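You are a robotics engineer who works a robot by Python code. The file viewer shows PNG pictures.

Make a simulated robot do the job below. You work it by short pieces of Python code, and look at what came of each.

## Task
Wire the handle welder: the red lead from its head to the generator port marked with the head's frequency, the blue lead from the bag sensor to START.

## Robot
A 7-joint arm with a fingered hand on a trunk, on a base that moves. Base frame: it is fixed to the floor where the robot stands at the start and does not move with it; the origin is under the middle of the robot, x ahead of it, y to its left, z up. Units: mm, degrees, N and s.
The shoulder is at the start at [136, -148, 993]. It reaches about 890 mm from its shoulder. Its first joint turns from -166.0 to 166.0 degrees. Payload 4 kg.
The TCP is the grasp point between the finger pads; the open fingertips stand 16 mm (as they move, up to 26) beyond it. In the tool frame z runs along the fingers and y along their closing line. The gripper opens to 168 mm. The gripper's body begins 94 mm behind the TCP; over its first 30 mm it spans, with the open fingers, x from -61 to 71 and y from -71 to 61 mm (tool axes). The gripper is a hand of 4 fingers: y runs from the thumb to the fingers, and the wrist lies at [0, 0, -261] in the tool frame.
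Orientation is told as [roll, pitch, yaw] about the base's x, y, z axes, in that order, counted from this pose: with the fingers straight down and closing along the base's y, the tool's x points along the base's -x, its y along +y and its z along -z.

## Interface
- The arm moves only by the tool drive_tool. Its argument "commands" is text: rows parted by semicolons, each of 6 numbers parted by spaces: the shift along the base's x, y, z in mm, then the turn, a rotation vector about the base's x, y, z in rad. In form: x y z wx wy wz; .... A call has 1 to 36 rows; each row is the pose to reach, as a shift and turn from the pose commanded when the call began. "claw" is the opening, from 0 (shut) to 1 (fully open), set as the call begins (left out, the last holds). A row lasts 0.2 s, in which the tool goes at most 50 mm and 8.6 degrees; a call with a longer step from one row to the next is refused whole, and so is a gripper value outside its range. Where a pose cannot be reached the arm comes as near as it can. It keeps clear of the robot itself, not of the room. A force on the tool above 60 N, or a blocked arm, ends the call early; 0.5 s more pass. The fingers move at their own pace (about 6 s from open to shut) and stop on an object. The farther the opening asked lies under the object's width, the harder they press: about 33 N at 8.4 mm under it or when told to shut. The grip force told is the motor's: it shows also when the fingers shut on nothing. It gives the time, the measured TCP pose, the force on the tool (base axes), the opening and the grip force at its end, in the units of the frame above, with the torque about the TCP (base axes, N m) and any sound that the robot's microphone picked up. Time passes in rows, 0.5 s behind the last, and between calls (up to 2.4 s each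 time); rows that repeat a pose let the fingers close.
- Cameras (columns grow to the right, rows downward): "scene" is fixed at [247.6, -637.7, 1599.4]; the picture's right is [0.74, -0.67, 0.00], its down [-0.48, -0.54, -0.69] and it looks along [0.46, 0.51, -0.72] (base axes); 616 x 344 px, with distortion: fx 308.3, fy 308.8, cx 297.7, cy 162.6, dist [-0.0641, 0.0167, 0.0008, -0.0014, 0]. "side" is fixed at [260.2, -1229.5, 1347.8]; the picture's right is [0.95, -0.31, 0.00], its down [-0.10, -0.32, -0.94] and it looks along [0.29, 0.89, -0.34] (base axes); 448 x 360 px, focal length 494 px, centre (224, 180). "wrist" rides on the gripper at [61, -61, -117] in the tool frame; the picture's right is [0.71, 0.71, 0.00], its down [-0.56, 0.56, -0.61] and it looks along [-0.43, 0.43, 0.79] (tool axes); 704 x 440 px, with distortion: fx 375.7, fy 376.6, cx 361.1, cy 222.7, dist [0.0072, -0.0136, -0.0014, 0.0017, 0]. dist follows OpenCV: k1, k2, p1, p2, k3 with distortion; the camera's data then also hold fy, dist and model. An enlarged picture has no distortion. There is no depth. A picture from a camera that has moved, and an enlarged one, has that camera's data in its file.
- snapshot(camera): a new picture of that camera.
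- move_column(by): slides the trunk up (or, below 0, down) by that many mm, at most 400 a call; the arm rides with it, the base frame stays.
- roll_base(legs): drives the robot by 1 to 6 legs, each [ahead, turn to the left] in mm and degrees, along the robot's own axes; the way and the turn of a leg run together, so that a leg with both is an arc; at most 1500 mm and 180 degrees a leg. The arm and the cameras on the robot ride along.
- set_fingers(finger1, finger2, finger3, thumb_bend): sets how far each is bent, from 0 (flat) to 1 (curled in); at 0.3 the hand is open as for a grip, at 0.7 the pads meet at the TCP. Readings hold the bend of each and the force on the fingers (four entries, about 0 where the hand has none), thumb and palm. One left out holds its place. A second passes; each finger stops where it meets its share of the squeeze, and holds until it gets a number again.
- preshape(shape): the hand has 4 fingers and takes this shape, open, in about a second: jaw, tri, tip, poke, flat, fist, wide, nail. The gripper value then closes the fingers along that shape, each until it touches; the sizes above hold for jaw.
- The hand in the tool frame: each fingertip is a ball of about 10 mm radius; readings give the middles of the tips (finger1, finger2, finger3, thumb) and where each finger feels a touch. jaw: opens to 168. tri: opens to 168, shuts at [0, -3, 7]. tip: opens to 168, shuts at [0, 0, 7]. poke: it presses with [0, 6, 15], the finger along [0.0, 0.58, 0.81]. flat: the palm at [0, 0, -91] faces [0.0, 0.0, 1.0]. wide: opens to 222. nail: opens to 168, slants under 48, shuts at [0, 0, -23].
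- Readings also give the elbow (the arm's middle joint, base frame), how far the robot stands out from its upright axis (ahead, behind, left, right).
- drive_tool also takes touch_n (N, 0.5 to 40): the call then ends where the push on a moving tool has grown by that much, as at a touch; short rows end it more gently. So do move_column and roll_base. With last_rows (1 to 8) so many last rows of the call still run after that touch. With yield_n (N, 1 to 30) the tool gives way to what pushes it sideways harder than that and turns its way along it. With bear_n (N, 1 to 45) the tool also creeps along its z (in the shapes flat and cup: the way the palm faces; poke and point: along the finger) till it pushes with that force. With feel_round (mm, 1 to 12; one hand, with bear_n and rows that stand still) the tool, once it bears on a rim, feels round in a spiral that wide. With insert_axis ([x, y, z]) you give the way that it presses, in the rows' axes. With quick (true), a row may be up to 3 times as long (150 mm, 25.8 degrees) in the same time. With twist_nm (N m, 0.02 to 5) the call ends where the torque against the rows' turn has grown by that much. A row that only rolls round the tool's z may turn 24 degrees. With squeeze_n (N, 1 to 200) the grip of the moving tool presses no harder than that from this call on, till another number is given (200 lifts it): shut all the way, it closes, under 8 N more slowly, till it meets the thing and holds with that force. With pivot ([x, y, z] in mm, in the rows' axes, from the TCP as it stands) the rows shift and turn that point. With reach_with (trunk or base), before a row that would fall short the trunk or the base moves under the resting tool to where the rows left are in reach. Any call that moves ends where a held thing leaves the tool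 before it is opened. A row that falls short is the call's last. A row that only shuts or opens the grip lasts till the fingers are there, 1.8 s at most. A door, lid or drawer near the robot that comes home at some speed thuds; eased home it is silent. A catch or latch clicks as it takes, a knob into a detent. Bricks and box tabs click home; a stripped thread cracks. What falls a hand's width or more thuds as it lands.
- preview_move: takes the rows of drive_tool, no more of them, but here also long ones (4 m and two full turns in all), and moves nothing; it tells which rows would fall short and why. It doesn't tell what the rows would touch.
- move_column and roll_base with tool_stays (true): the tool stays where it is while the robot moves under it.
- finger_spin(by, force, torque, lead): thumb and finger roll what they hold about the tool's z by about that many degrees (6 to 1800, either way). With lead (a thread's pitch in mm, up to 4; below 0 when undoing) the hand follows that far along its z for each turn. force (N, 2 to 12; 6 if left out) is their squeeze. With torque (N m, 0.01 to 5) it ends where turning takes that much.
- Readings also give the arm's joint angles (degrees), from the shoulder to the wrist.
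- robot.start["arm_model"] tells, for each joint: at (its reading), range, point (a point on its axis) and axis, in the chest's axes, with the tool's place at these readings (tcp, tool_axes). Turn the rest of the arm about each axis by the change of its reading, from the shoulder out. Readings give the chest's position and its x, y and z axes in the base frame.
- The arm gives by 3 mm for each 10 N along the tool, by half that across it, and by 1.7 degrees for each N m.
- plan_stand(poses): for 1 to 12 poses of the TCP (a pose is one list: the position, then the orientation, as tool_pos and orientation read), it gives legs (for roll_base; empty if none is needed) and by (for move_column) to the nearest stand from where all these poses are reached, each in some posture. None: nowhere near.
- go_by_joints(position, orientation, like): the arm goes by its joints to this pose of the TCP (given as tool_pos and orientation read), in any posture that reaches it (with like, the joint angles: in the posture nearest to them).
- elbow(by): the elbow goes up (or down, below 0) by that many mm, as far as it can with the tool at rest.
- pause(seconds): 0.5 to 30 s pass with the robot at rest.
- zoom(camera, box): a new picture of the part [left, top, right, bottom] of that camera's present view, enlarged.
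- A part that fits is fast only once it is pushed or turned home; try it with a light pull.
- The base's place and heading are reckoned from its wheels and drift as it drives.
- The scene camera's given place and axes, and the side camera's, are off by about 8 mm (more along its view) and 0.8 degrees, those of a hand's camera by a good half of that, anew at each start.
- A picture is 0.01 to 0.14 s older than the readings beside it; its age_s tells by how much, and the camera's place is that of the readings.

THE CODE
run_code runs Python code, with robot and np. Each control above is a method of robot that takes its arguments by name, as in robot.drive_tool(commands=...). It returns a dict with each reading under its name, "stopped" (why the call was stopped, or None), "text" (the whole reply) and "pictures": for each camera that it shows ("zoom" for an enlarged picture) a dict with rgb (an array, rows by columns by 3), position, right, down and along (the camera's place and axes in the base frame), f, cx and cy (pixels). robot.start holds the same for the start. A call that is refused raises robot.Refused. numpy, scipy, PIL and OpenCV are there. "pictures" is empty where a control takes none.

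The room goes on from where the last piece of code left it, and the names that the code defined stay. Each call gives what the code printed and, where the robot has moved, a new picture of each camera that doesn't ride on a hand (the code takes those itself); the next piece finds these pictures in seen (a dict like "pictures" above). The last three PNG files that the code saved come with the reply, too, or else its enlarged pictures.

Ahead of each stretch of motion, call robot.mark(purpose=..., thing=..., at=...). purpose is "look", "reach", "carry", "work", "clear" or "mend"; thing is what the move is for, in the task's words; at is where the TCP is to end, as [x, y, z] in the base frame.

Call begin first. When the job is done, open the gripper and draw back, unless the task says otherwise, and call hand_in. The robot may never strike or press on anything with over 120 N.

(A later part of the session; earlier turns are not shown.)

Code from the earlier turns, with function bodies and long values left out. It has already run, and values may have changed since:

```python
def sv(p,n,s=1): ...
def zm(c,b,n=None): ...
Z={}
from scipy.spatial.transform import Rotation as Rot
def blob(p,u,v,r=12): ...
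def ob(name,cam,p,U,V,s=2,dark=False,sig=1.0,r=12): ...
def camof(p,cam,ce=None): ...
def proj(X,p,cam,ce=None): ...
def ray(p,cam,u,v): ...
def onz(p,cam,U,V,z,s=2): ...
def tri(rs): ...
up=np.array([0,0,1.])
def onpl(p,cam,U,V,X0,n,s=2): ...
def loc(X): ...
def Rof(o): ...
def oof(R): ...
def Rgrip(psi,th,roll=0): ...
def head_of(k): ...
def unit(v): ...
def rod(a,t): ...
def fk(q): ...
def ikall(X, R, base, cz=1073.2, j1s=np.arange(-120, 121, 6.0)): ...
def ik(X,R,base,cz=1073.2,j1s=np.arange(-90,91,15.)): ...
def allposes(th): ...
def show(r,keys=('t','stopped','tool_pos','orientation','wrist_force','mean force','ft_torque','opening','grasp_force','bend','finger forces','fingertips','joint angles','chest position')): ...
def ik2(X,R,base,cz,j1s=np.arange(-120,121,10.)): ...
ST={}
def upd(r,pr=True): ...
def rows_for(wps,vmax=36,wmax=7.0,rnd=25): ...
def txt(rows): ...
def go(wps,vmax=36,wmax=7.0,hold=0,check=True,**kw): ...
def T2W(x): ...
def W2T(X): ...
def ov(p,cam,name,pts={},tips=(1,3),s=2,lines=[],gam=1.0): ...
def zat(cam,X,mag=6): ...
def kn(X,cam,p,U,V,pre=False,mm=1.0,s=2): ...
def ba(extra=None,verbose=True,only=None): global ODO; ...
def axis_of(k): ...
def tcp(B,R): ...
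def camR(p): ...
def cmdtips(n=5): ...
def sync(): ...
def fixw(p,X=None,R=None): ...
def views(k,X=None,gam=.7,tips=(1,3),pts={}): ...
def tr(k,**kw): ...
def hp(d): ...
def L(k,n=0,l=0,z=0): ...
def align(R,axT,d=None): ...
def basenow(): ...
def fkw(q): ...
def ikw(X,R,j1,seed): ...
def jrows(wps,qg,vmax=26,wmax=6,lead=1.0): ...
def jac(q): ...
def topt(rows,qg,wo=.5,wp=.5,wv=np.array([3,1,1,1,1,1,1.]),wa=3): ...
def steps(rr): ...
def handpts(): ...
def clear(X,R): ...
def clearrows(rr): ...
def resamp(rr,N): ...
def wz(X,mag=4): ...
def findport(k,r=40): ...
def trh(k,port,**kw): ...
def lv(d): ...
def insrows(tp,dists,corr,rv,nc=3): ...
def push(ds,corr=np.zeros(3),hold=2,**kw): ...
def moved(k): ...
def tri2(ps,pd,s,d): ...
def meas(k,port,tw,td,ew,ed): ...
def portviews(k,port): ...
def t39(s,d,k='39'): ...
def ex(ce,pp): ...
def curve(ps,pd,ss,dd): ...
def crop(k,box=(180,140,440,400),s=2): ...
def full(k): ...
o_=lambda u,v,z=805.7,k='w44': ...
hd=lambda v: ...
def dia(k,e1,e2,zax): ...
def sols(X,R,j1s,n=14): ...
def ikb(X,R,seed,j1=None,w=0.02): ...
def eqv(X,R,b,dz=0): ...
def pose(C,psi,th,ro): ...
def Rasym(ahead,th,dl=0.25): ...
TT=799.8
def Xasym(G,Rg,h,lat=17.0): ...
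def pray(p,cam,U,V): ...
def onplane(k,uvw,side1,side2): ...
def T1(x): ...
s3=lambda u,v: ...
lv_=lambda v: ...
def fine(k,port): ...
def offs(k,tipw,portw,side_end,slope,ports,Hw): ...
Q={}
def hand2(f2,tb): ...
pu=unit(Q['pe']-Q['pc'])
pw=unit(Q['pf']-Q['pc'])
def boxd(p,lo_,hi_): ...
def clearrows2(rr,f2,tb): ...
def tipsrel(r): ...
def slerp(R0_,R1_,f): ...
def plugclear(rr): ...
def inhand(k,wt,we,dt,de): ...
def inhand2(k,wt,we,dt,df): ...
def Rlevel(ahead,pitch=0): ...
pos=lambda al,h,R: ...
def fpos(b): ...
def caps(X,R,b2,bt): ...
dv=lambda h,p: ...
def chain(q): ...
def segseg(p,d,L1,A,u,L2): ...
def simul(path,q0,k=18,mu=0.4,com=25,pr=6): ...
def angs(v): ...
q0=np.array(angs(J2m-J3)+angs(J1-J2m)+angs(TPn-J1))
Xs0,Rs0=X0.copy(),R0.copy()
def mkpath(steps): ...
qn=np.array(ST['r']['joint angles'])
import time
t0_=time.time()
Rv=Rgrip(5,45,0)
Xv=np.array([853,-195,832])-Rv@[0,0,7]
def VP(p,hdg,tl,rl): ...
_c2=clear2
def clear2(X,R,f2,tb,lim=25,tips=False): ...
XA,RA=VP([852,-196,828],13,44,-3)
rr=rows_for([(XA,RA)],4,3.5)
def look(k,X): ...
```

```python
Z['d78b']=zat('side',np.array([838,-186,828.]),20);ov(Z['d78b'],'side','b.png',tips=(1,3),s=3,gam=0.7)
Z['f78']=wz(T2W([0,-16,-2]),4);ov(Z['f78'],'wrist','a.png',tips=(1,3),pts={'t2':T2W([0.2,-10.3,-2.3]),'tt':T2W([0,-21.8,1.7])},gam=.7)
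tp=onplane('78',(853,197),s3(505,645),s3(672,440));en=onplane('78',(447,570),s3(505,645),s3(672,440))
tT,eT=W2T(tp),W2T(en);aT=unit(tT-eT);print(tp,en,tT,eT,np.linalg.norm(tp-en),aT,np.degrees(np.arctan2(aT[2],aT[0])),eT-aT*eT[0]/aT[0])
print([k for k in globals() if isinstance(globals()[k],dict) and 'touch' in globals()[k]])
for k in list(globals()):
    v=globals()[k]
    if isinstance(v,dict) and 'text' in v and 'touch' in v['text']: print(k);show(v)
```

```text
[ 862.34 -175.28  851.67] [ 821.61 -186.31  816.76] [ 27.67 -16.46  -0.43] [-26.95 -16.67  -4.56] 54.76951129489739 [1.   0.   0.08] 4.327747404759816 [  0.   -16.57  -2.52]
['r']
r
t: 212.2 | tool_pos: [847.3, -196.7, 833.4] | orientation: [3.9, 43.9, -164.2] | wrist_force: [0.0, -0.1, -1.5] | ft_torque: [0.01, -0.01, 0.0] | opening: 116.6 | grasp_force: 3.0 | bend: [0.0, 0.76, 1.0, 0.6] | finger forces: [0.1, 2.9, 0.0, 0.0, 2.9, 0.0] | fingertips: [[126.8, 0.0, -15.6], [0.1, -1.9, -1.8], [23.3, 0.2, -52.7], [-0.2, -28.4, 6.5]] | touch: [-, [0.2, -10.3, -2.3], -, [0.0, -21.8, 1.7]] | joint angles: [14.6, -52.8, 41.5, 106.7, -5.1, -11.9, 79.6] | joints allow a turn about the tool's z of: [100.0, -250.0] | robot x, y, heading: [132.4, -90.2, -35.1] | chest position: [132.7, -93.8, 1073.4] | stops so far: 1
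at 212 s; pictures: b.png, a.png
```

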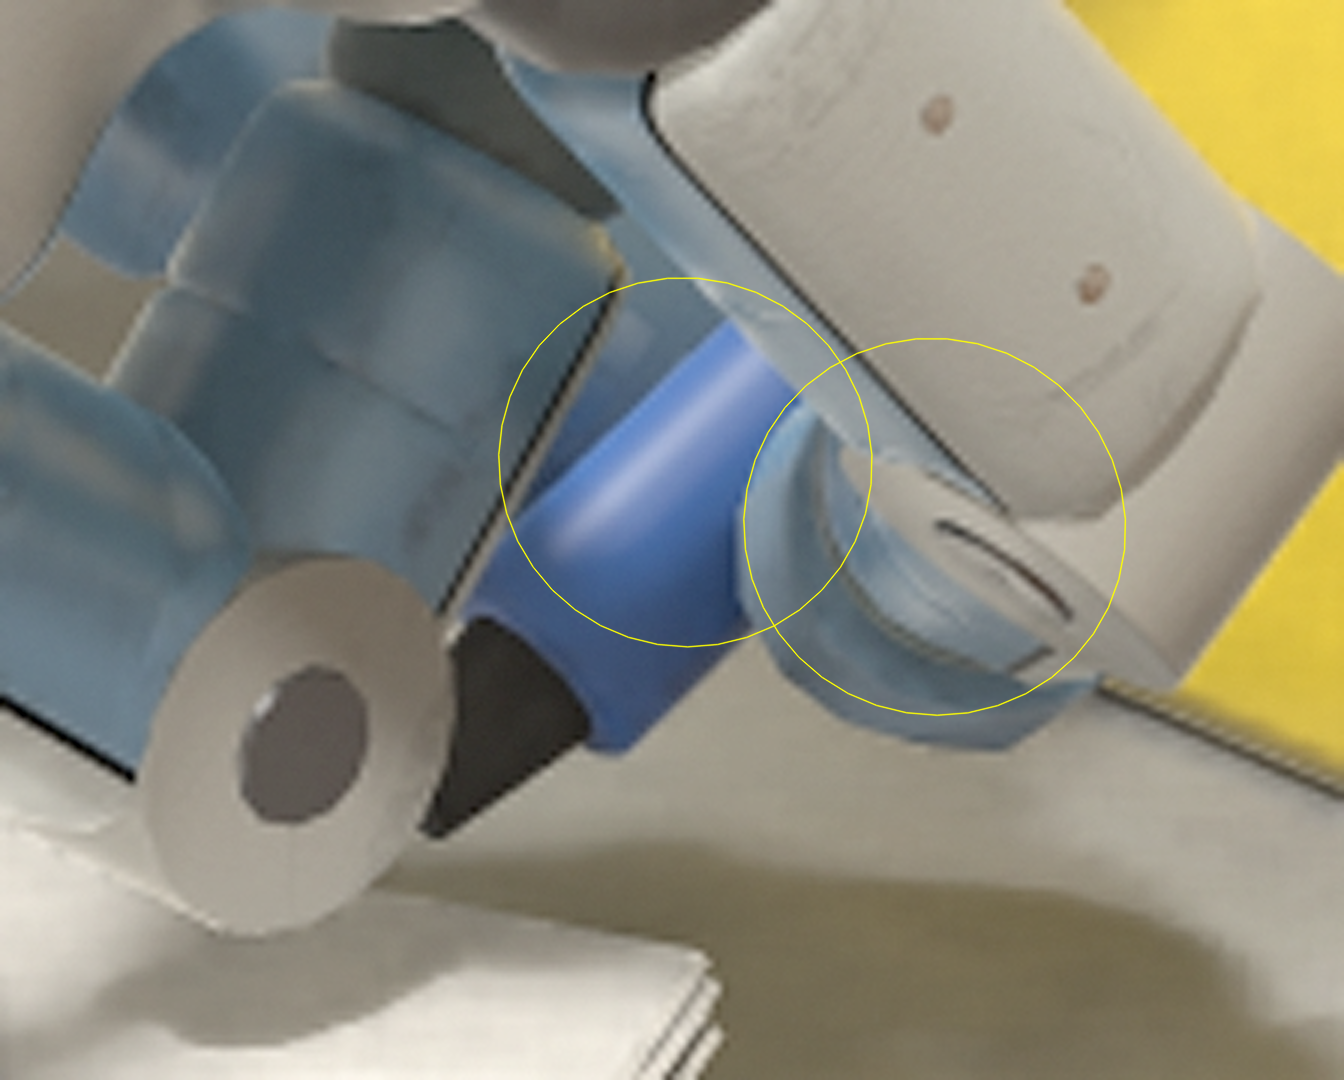

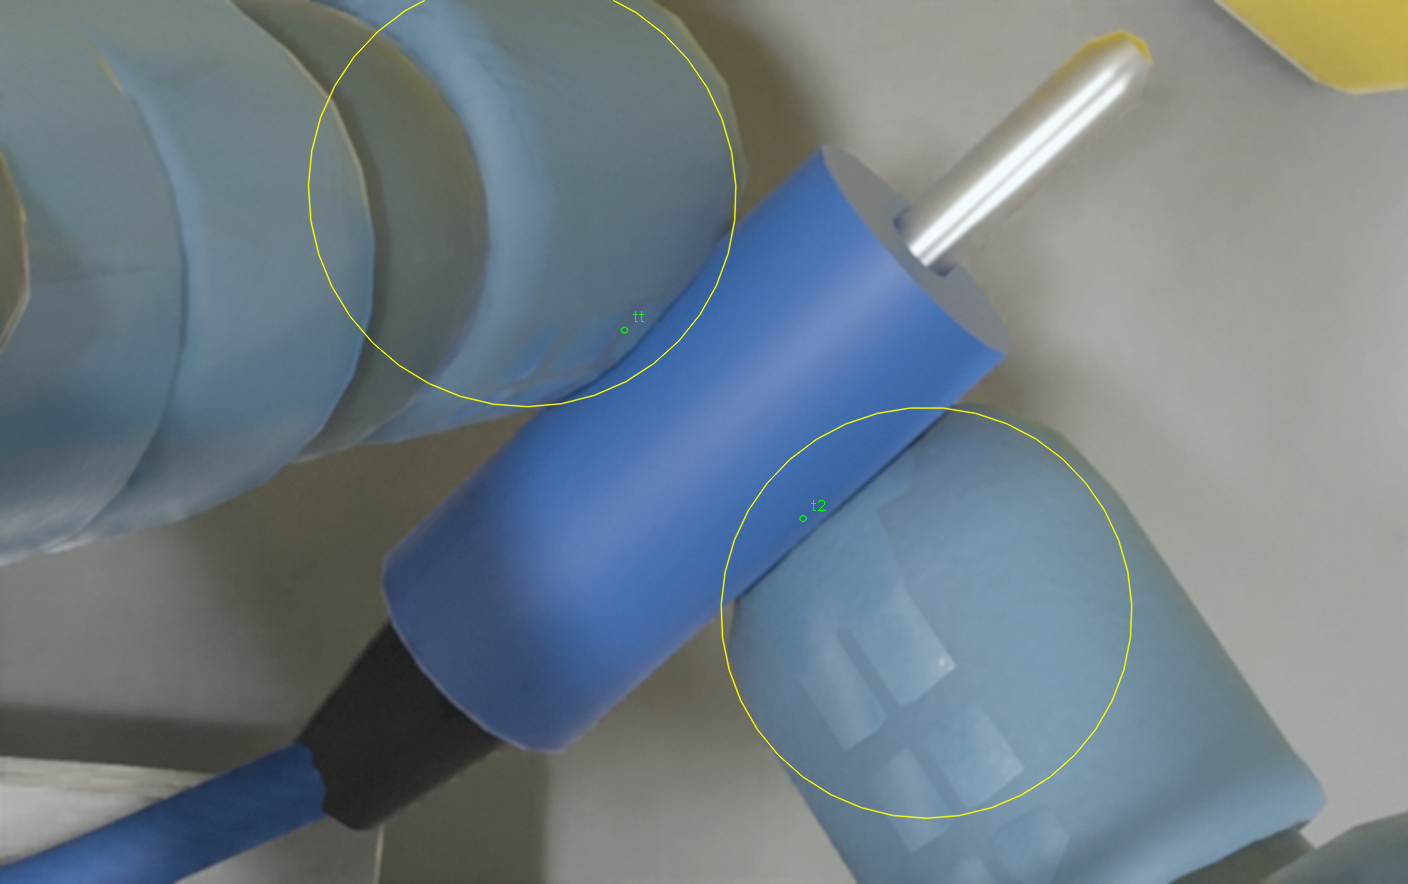

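```python
def sf(**kw):
    r=robot.set_fingers(**kw);ST['r']=r
    ft=np.array(r['fingertips']);tc=[l for l in r['text'].split('\n') if l.startswith(('touch','stopped','sound','heard'))]
    print(kw,'t',r['t'],'bend',r['bend'],'F',r['finger forces'],'f2',ft[1],'th',ft[3],'f3',ft[2],'dist %.1f'%np.linalg.norm(ft[1]-ft[3]),tc);return r
r=sf(finger2=0.764,thumb_bend=0.620)
```

```text
{'finger2': 0.764, 'thumb_bend': 0.62} t 213.1 bend [0.0, 0.75, 1.0, 0.63] F [0.1, 5.3, 0.0, 0.0, 5.5, 0.0] f2 [ 0.1  0.5 -2.3] th [  0.1 -25.1   6.8] f3 [ 23.3   0.2 -52.7] dist 27.2 ['touch: [-, [-0.2, -6.4, -0.7], -, [0.2, -18.9, 3.2]]']
at 213 s; pictures: scene, side
```

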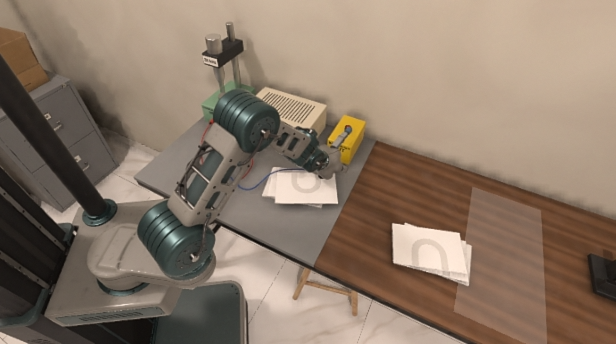

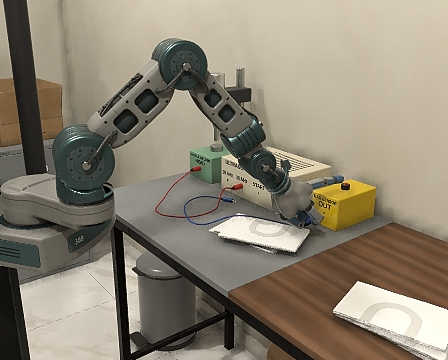

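```python
r=sf(finger2=0.738,thumb_bend=0.635)
look('79',np.array([840,-192,830.]))
```

```text
{'finger2': 0.738, 'thumb_bend': 0.635} t 214.0 bend [0.0, 0.72, 1.0, 0.63] F [0.0, 0.0, 0.0, 0.1, 0.1, 0.1] f2 [-0.2  5.4  3.7] th [  0.2 -22.8   6.9] f3 [ 23.3   0.2 -52.7] dist 28.4 []
at 214 s; pictures: scene, side, a.png, b.png, c.png
```

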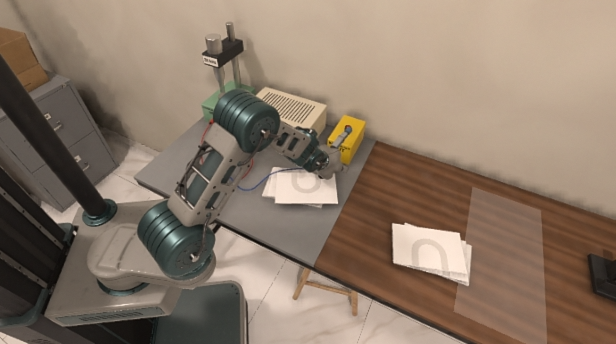

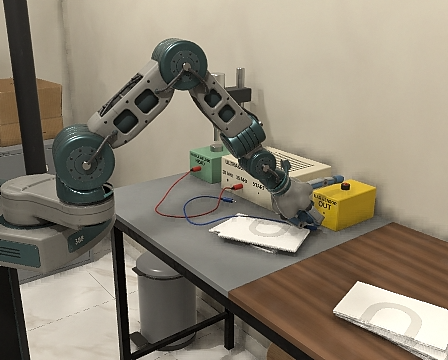

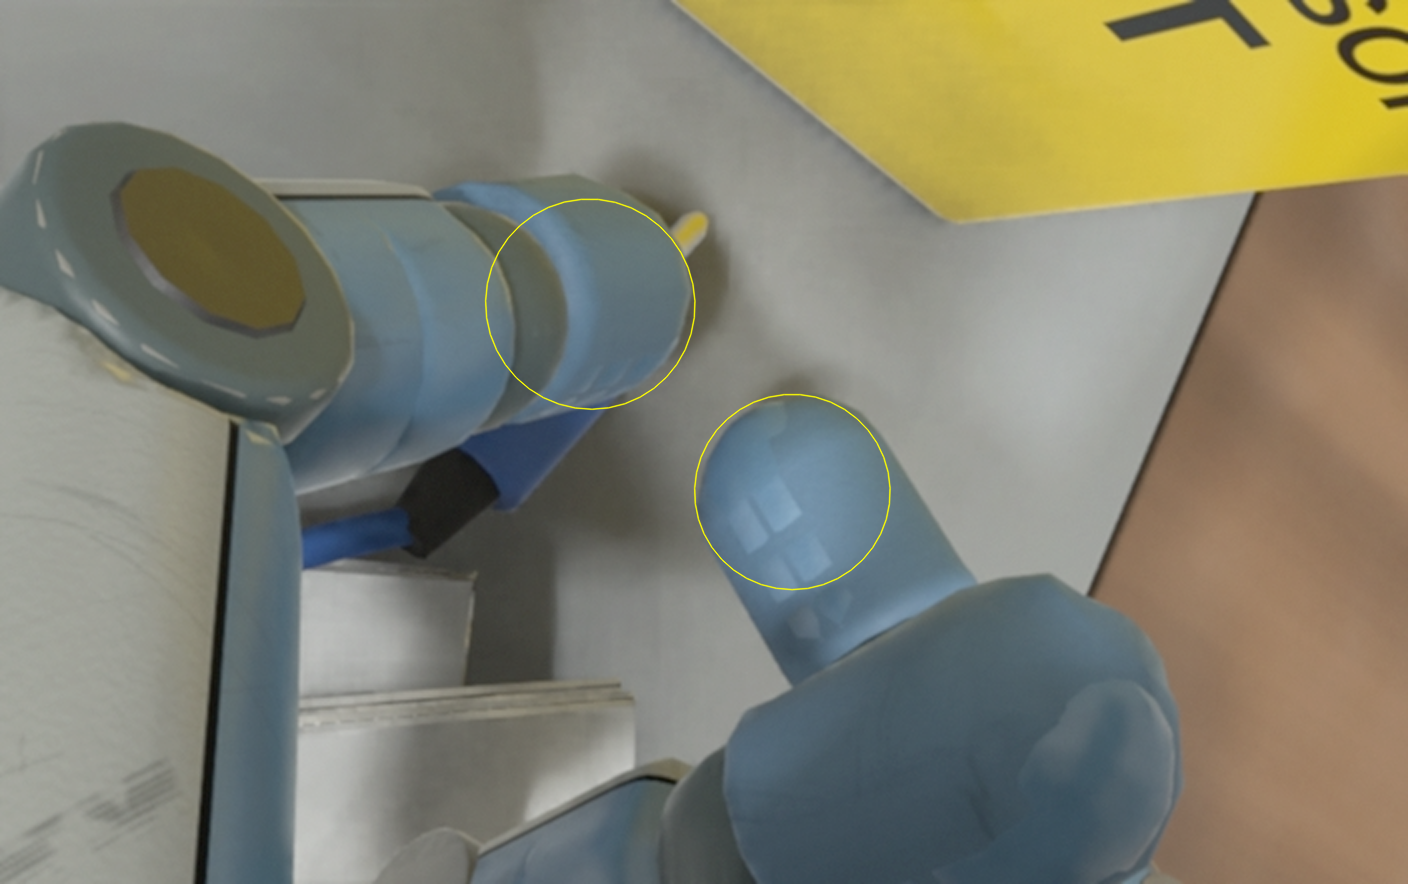

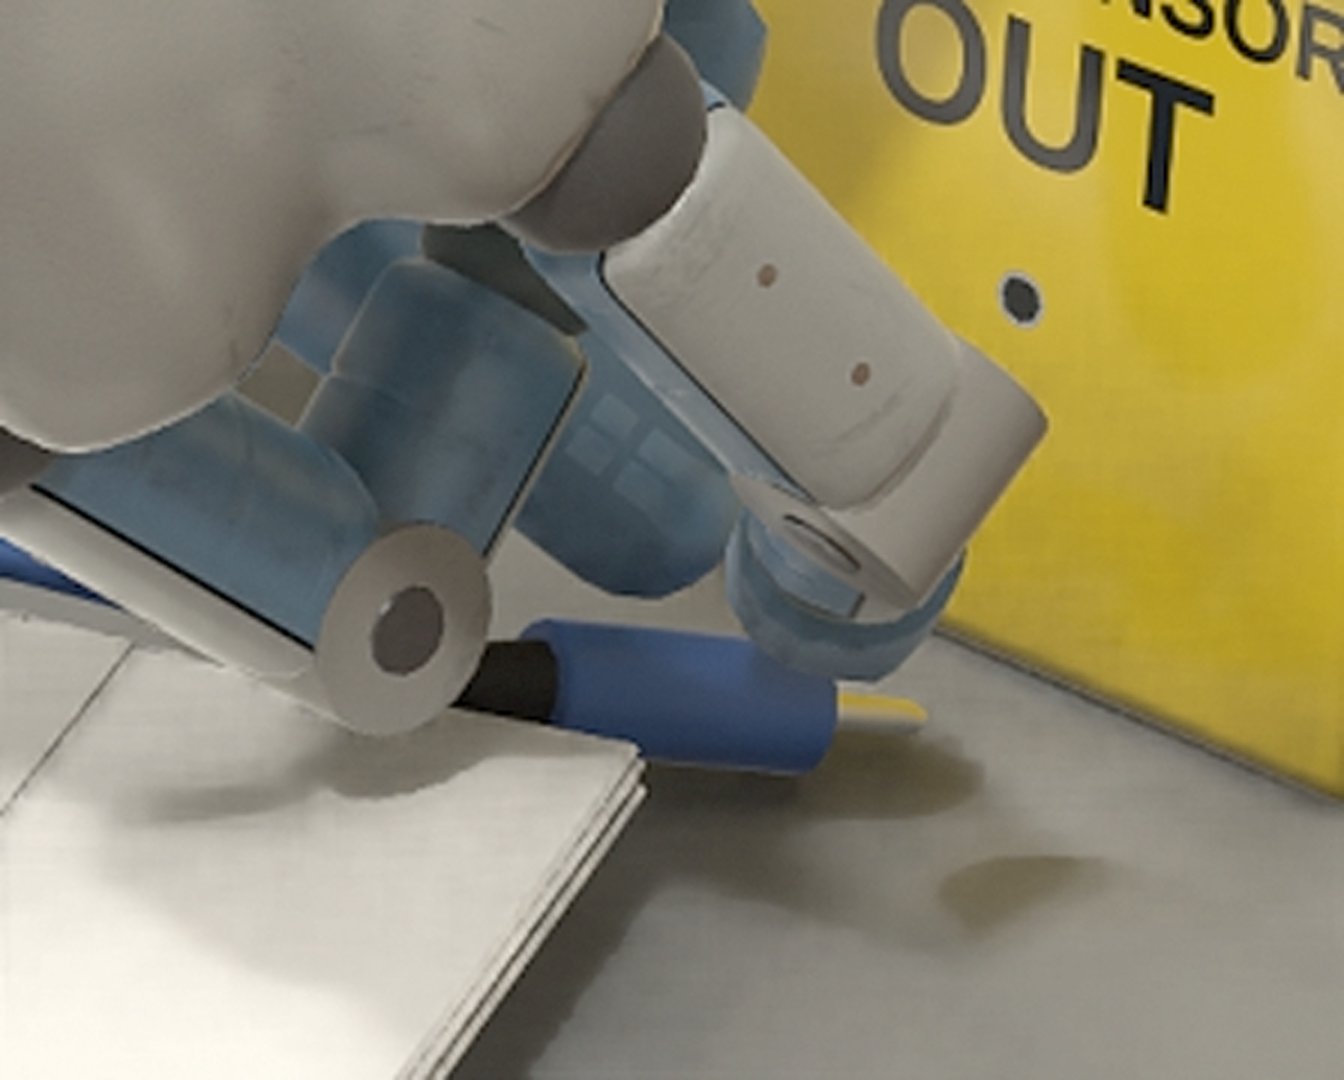

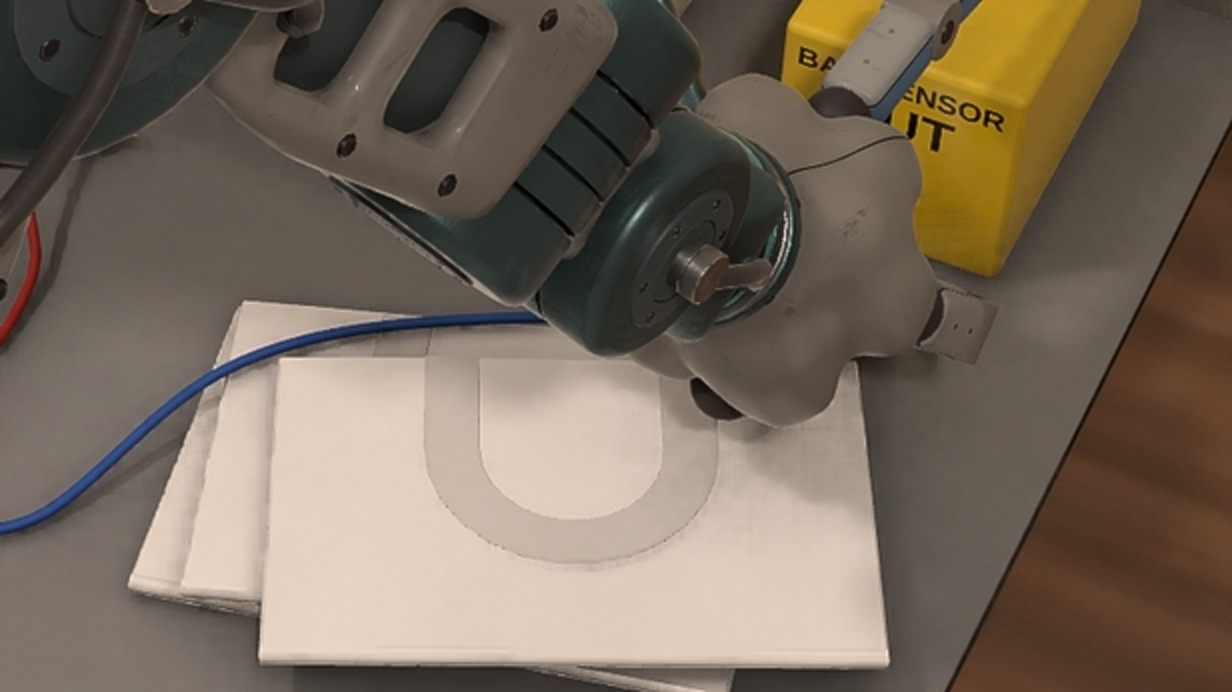

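```python
tp=tr('79',w=(704,216),d=s3(927,714))
tp2=onplane('79',(704,216),s3(927,714),s3(555,682));en=onplane('79',(410,535),s3(927,714),s3(555,682))
print(tp2,en,np.linalg.norm(tp2-en),hd(tp2-en),np.degrees(np.arcsin(unit(tp2-en)[2])))
Z['d79b']=zat('side',np.array([848,-184,812.]),20);ov(Z['d79b'],'side','b.png',tips=(1,3),s=3,gam=0.7)
print('third corner',o_(472,578,814.8,'w79'),o_(310,562,814.8,'w79'),'top',o_(634,700,819.8,'w79'),o_(300,728,819.8,'w79'))
wf=fixw(robot.snapshot(camera='wrist')['pictures']['wrist']);ov(wf,'wrist','a.png',tips=());Z['wf79']=wf
```

```text
[ 873.46 -181.67  803.3 ] [1.21, 1.21] tool [  0.57 -10.11  41.17] loc [  20.03 -300.52  -35.47]
[ 875.23 -182.37  802.45] [ 821.64 -181.84  814.27] 54.877122488073596 -0.5675463242925876 -12.444040375526564
third corner [ 823.36 -189.52  814.8 ] [ 812.63 -176.7   814.8 ] top [ 826.69 -210.16  819.8 ] [ 800.96 -186.18  819.8 ]
at 214 s; pictures: b.png, a.png
```

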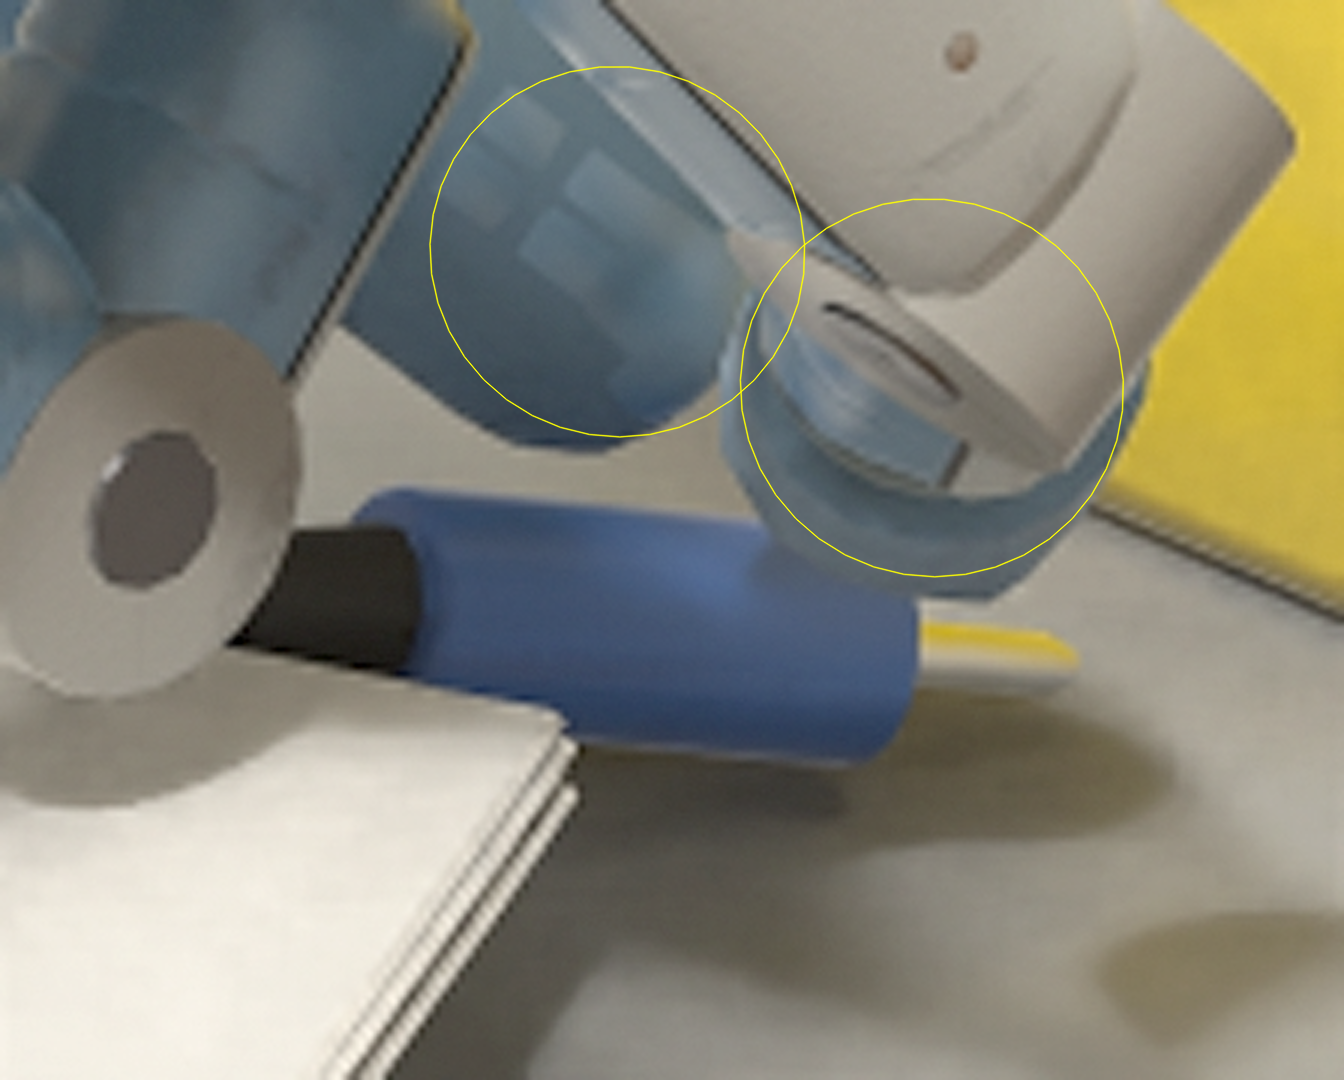

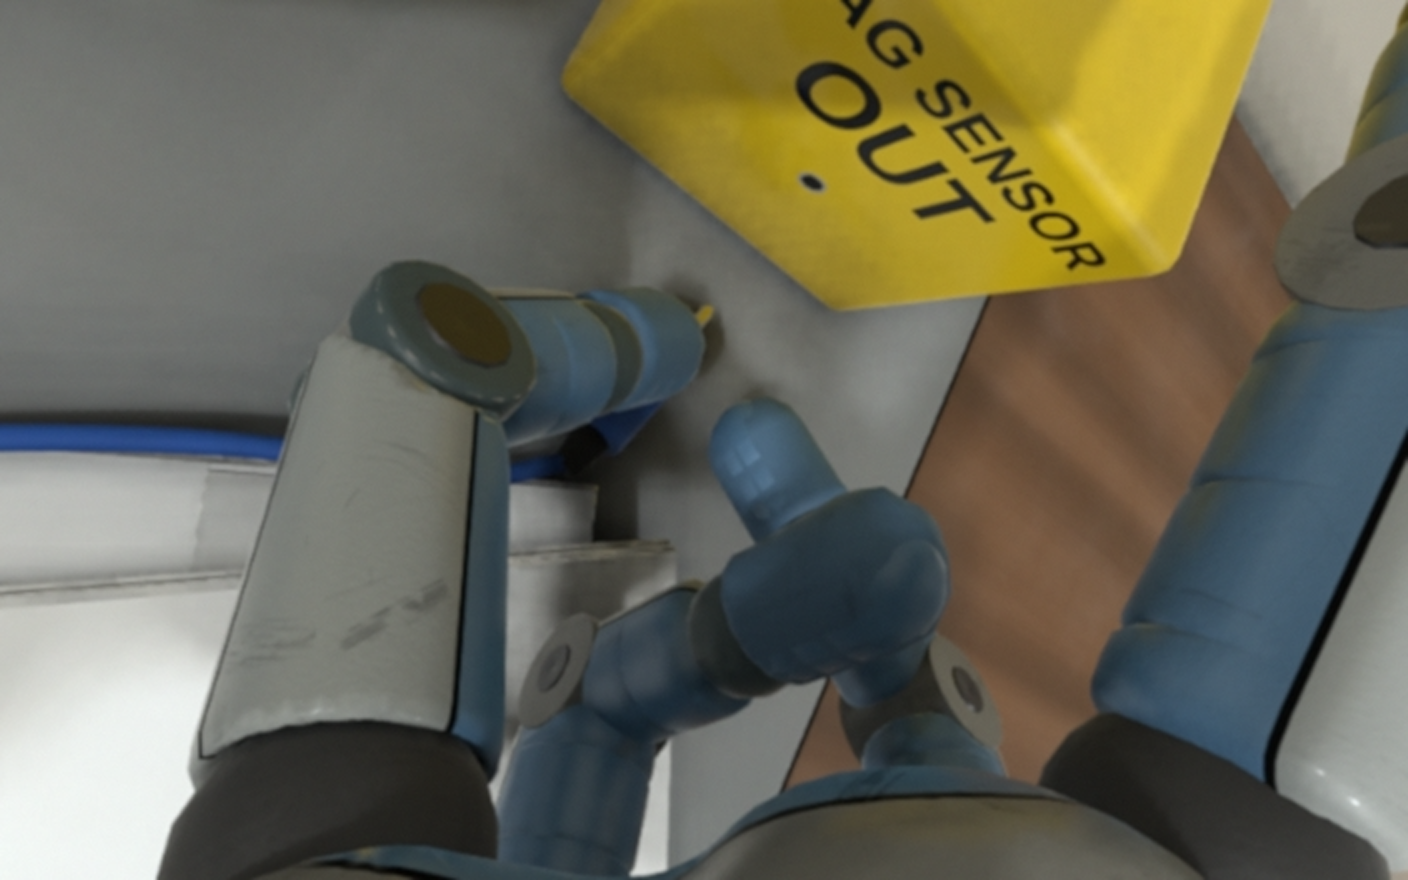

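```python
tipW=np.array([874.5,-182.0,803.1]);endW=np.array([821.8,-181.8,814.7]);axW=unit(tipW-endW)
a=unit(axW*[1,1,0]);t=np.cross(up,a)
for bh_ in (29,31,33):
  for tl in (33.5,35):
    G=tipW-bh_*axW;Rg=Rgrip(hd(a),tl,0);Xg=np.array([G[0],G[1],TT+11.5])-Rg@[0,0,7]
    print(bh_,tl,round(G[2]-TT,1),clear2(Xg,Rg,(0,20.5,7),(0,-20.5,7),20),clear2(Xg,Rg,(0,14.3,7),(0,-14.3,7),20))
G=tipW-30.5*axW;Rg=Rgrip(hd(a),34.5,0)
XG=lambda h:np.array([G[0],G[1],TT+h])-Rg@[0,0,7]
rr=rows_for([(XG(29)+3*a,Rg),(XG(17),Rg)],8,4);print(len(rr),clearrows2(rr,(0,20.5,7),(0,-20.5,7)))
print(robot.preview_move(commands=txt(rr))['text'])
```

```text
29 33.5 9.5 {'sens': (-1.1, 'f1'), 'lamp': (7.5, 'f1'), 'low': (8.3, 'f3'), 'table': (13.6, 'f2'), 'top': (0.5, 'f2')} {'sens': (-1.1, 'f1'), 'lamp': (7.5, 'f1'), 'low': (8.3, 'f3'), 'table': (13.6, 'f2'), 'top': (0.5, 'f2')}
29 35 9.5 {'sens': (1.3, 'f1'), 'lamp': (8.5, 'f1'), 'low': (6.9, 'f3'), 'table': (13.4, 'f2'), 'top': (0.2, 'f2')} {'sens': (1.3, 'f1'), 'lamp': (8.5, 'f1'), 'low': (6.9, 'f3'), 'table': (13.4, 'f2'), 'top': (0.2, 'f2')}
31 33.5 10.0 {'sens': (-1.1, 'f1'), 'lamp': (8.3, 'f1'), 'low': (8.3, 'f3'), 'table': (13.6, 'f2'), 'top': (-1.2, 'f2')} {'sens': (-1.1, 'f1'), 'lamp': (8.3, 'f1'), 'low': (8.3, 'f3'), 'table': (13.6, 'f2'), 'top': (-1.2, 'f2')}
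31 35 10.0 {'sens': (1.3, 'f1'), 'lamp': (9.6, 'f1'), 'low': (6.9, 'f3'), 'table': (13.4, 'f2'), 'top': (-1.6, 'f2')} {'sens': (1.3, 'f1'), 'lamp': (9.6, 'f1'), 'low': (6.9, 'f3'), 'table': (13.4, 'f2'), 'top': (-1.5, 'f2')}
33 33.5 10.4 {'sens': (-1.1, 'f1'), 'lamp': (9.3, 'f1'), 'low': (8.3, 'f3'), 'table': (13.6, 'f2'), 'top': (-2.8, 'f2')} {'sens': (-1.1, 'f1'), 'lamp': (9.3, 'f1'), 'low': (8.3, 'f3'), 'table': (13.6, 'f2'), 'top': (-2.8, 'f2')}
33 35 10.4 {'sens': (1.3, 'f1'), 'lamp': (10.7, 'f1'), 'low': (6.9, 'f3'), 'table': (13.4, 'f2'), 'top': (-3.2, 'f2')} {'sens': (1.3, 'f1'), 'lamp': (10.7, 'f1'), 'low': (6.9, 'f3'), 'table': (13.4, 'f2'), 'top': (-3.1, 'f2')}
8 {'lamp': (8.6, 'f1'), 'low': (12.8, 'f3'), 'table': (7.0, 'tip'), 'top': (2.2, 'f2'), 'sens': (6.0, 'f1')}
every row is in reach
fingertips at the last pose, as now bent (base frame): [[936.0, -182.0, 908.0], [842.0, -187.0, 821.0], [830.0, -182.0, 878.0], [845.0, -158.0, 817.0]]
at 214 s; pictures: scene, side
```

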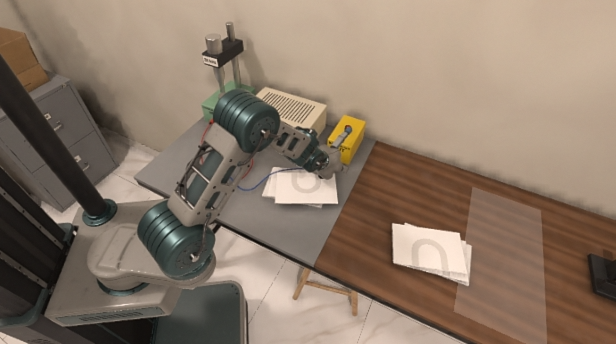

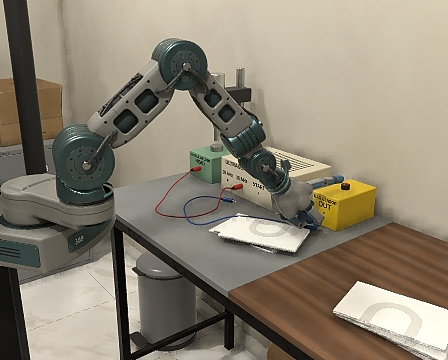

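```python
Q['pcn']=np.array([826.9,-210.2,819.8])
G=tipW-30.5*axW;Rg=Rgrip(hd(a)+3,34.2,0)
robot.mark(purpose='mend',thing='blue lead',at=[float(v) for v in np.round(XG(12))])
r=sf(finger2=0.648,thumb_bend=0.648)
wps=[(XG(28)+3*a,Rg),(XG(15.5),Rg)]
rr=rows_for(wps,8,4);print(len(rr),clearrows2(rr,(0,21,7),(0,-21,7)))
r=go(wps,8,4);sync()
look('80',np.array([845,-185,818.]));tipsrel(r)
Z['d80b']=zat('side',np.array([848,-184,812.]),16);ov(Z['d80b'],'side','b.png',tips=(1,3),s=3,gam=0.7)
ov(zat('side',np.array([930,-178,895.]),12),'side','c.png',tips=(0,),s=2)
```

```text
{'finger2': 0.648, 'thumb_bend': 0.648} t 215.0 bend [0.0, 0.64, 1.0, 0.64] F [0.1, 0.0, 0.1, 0.1, 0.0, 0.1] f2 [ 1.  20.9  6.7] th [  0.  -21.9   6.7] f3 [ 23.3   0.2 -52.7] dist 42.8 []
8 {'sens': (4.0, 'f1'), 'lamp': (4.1, 'f1'), 'low': (11.6, 'f3'), 'table': (5.5, 'tip'), 'top': (4.0, 'f2')}
t: 217.1 | tool_pos: [841.3, -182.4, 821.4] | orientation: [0.4, 34.3, -176.8] | wrist_force: [0.5, 0.2, -0.5] | ft_torque: [0.01, 0.02, -0.02] | opening: 115.5 | grasp_force: 0.0 | bend: [0.0, 0.64, 1.0, 0.64] | finger forces: [0.1, 0.1, 0.0, 0.1, 0.0, 0.0] | fingertips: [[126.8, 0.0, -15.6], [1.0, 20.9, 6.7], [23.3, 0.2, -52.7], [0.0, -21.9, 6.7]] | joint angles: [6.7, -49.7, 40.5, 104.1, 3.0, 1.2, 93.8] | joints allow a turn about the tool's z of: [80.0, -260.0] | robot x, y, heading: [132.4, -90.2, -35.1] | chest position: [132.6, -93.7, 1073.4] | stops so far: 1
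1 [  2.3 -21.2  16.7] [  1.8 -21.3  16.3]
3 [-0.9 21.5 15.9] [-1.4 21.4 15.5]
gap 42.8
at 217 s; pictures: scene, side, a.png, b.png, c.png
```

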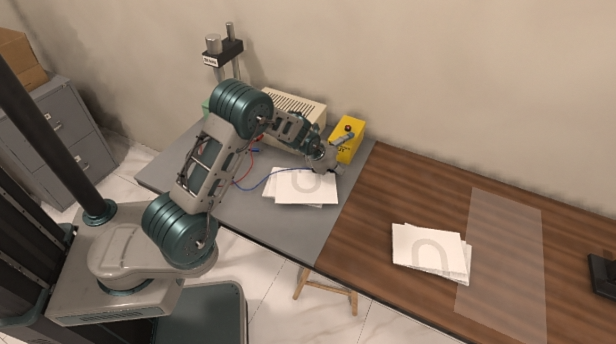

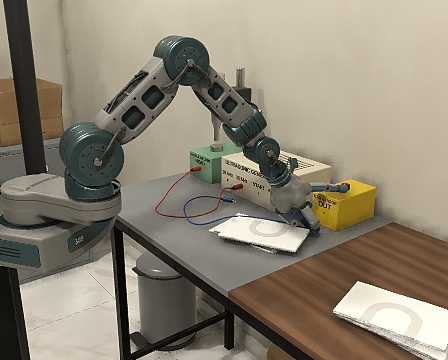

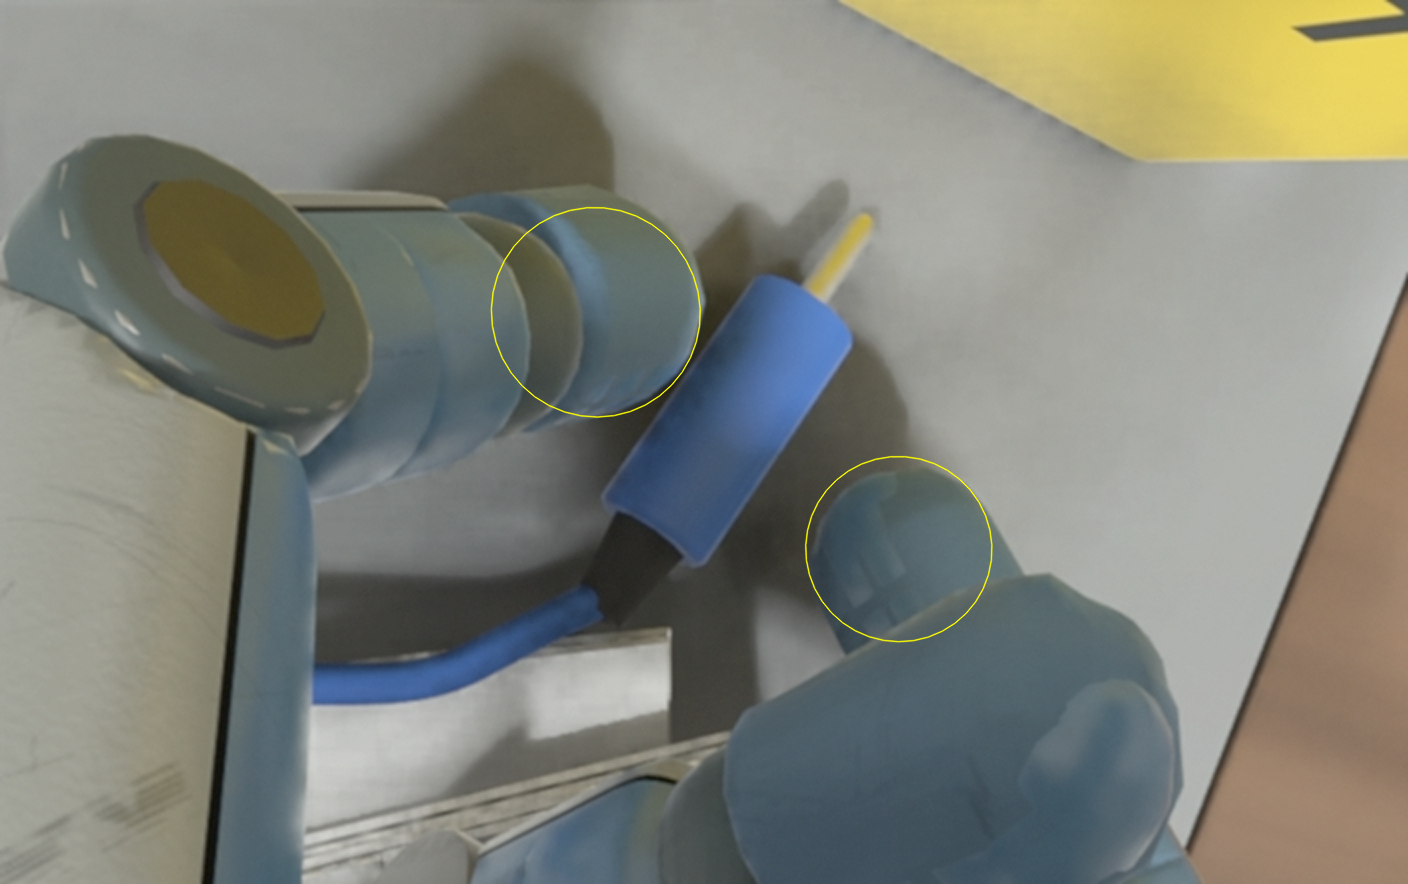

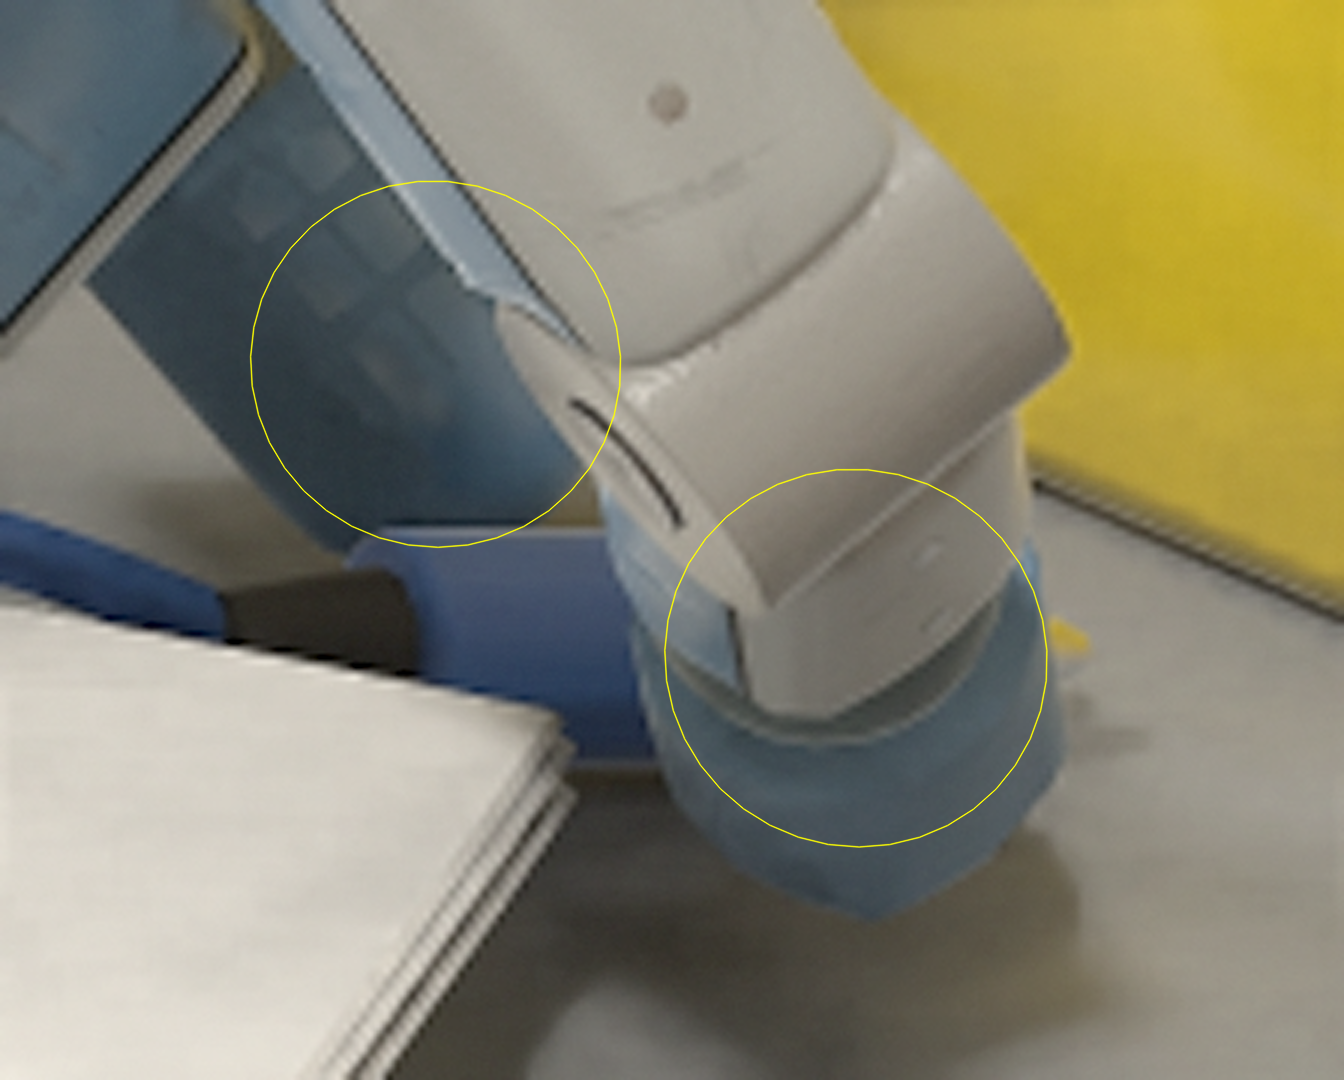

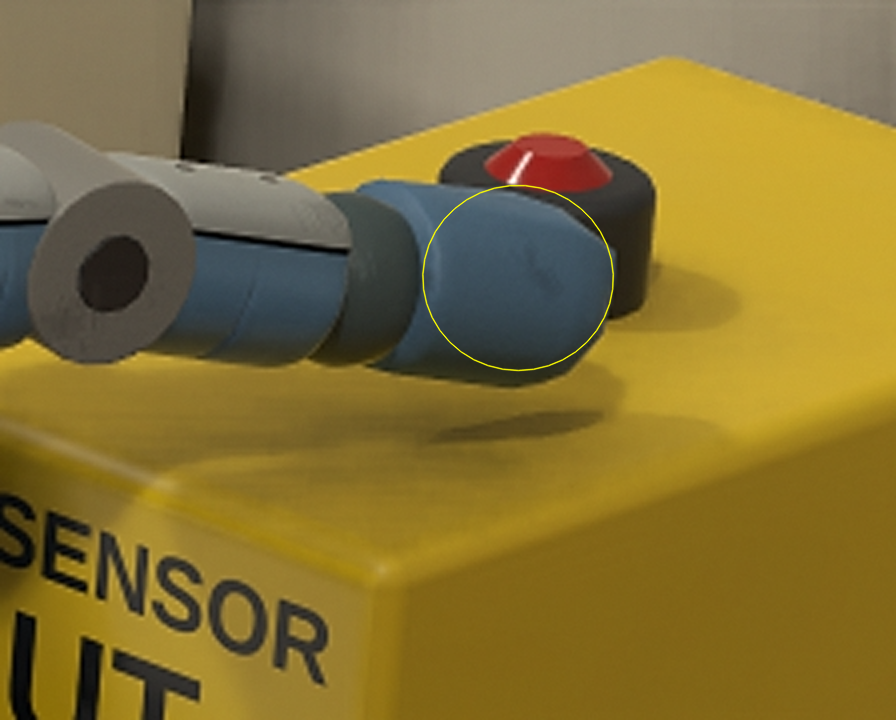

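```python
keep=Z['d80'];Z['d80']=Z['d80b']
tp2=onplane('80',(868,217),s3(1090,640),s3(222,640));en=onplane('80',(600,603),s3(1090,640),s3(222,640));Z['d80']=keep
print(tp2,en,np.linalg.norm(tp2-en),hd(tp2-en),np.degrees(np.arcsin(unit(tp2-en)[2])))
tipW=o_(868,217,804.2,'w80');endW=o_(600,603,812.2,'w80');axW=unit(tipW-endW);a=unit(axW*[1,1,0]);t=np.cross(up,a)
G=(tipW+endW)/2-(33.5-27)*axW;print(tipW,endW,hd(a),G);tipsrel(ST['r'])
Rg=Rgrip(4,34.2,0.5)
print(XG(11)-ST['X'],clear2(XG(11.5),Rg,(0,21,7),(0,-21,7),20))
```

```text
[ 873.82 -181.41  803.61] [ 821.93 -181.81  811.11] 52.42832314060315 0.43353829335848293 -8.224994289549485
[ 873.61 -181.16  804.2 ] [ 821.93 -181.31  812.2 ] 0.16558998715426254 [ 841.35 -181.25  809.19]
1 [  5.6 -21.8  16.7] [  5.  -22.   16.3]
3 [ 2.7 20.9 15.9] [ 2.1 20.7 15.5]
gap 42.8
[-3.31  0.98 -4.34] {'sens': (-0.0, 'f1'), 'lamp': (5.9, 'f1'), 'low': (7.6, 'f3'), 'table': (13.3, 'f2'), 'top': (-0.3, 'f2')}
at 217 s; pictures: none, as the robot has not moved
```

```python
dX=XG(10.8)-ST['X'];dR=Rot.from_matrix(Rg@ST['R'].T).as_rotvec()
rows=[np.r_[dX[0]*u_,dX[1]*u_,dX[2]*v_,dR*u_] for u_,v_ in ((.4,.2),(.8,.45),(1,.65),(1,.85),(1,1))]
r=upd(robot.drive_tool(commands=txt(rows),touch_n=2.0));sync();tipsrel(r)
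look('81',np.array([845,-185,818.]))
Z['d81b']=zat('side',np.array([848,-184,812.]),16);ov(Z['d81b'],'side','b.png',tips=(1,3),s=3,gam=0.7)
```

```text
t: 218.7 | tool_pos: [837.9, -180.5, 819.2] | orientation: [-0.6, 33.9, -176.6] | wrist_force: [-0.9, 1.4, 1.8] | ft_torque: [-0.01, 0.0, -0.01] | opening: 115.5 | grasp_force: 1.1 | bend: [0.0, 0.64, 1.0, 0.64] | finger forces: [0.0, 1.7, 0.0, 0.1, 0.0, 0.1] | fingertips: [[126.8, 0.0, -15.6], [0.1, 21.6, 7.4], [23.3, 0.2, -52.7], [0.0, -21.9, 6.7]] | touch: [-, [-6.2, 23.2, 17.9], -, -] | joint angles: [7.2, -49.6, 40.6, 104.4, 1.4, 1.0, 93.2] | joints allow a turn about the tool's z of: [80.0, -260.0] | robot x, y, heading: [132.4, -90.2, -35.1] | chest position: [132.4, -93.7, 1073.4] | stops so far: 1 | stopped in row 5: the force on the tool changed by as much as was asked; the commanded pose now lies on the row's line, as far along as the tool got
1 [  2.1 -20.5  13.1] [  1.6 -21.2  12. ]
3 [-1.1 22.9 14. ] [-1.6 22.2 12.9]
gap 43.5
at 219 s; pictures: scene, side, a.png, c.png, b.png
```

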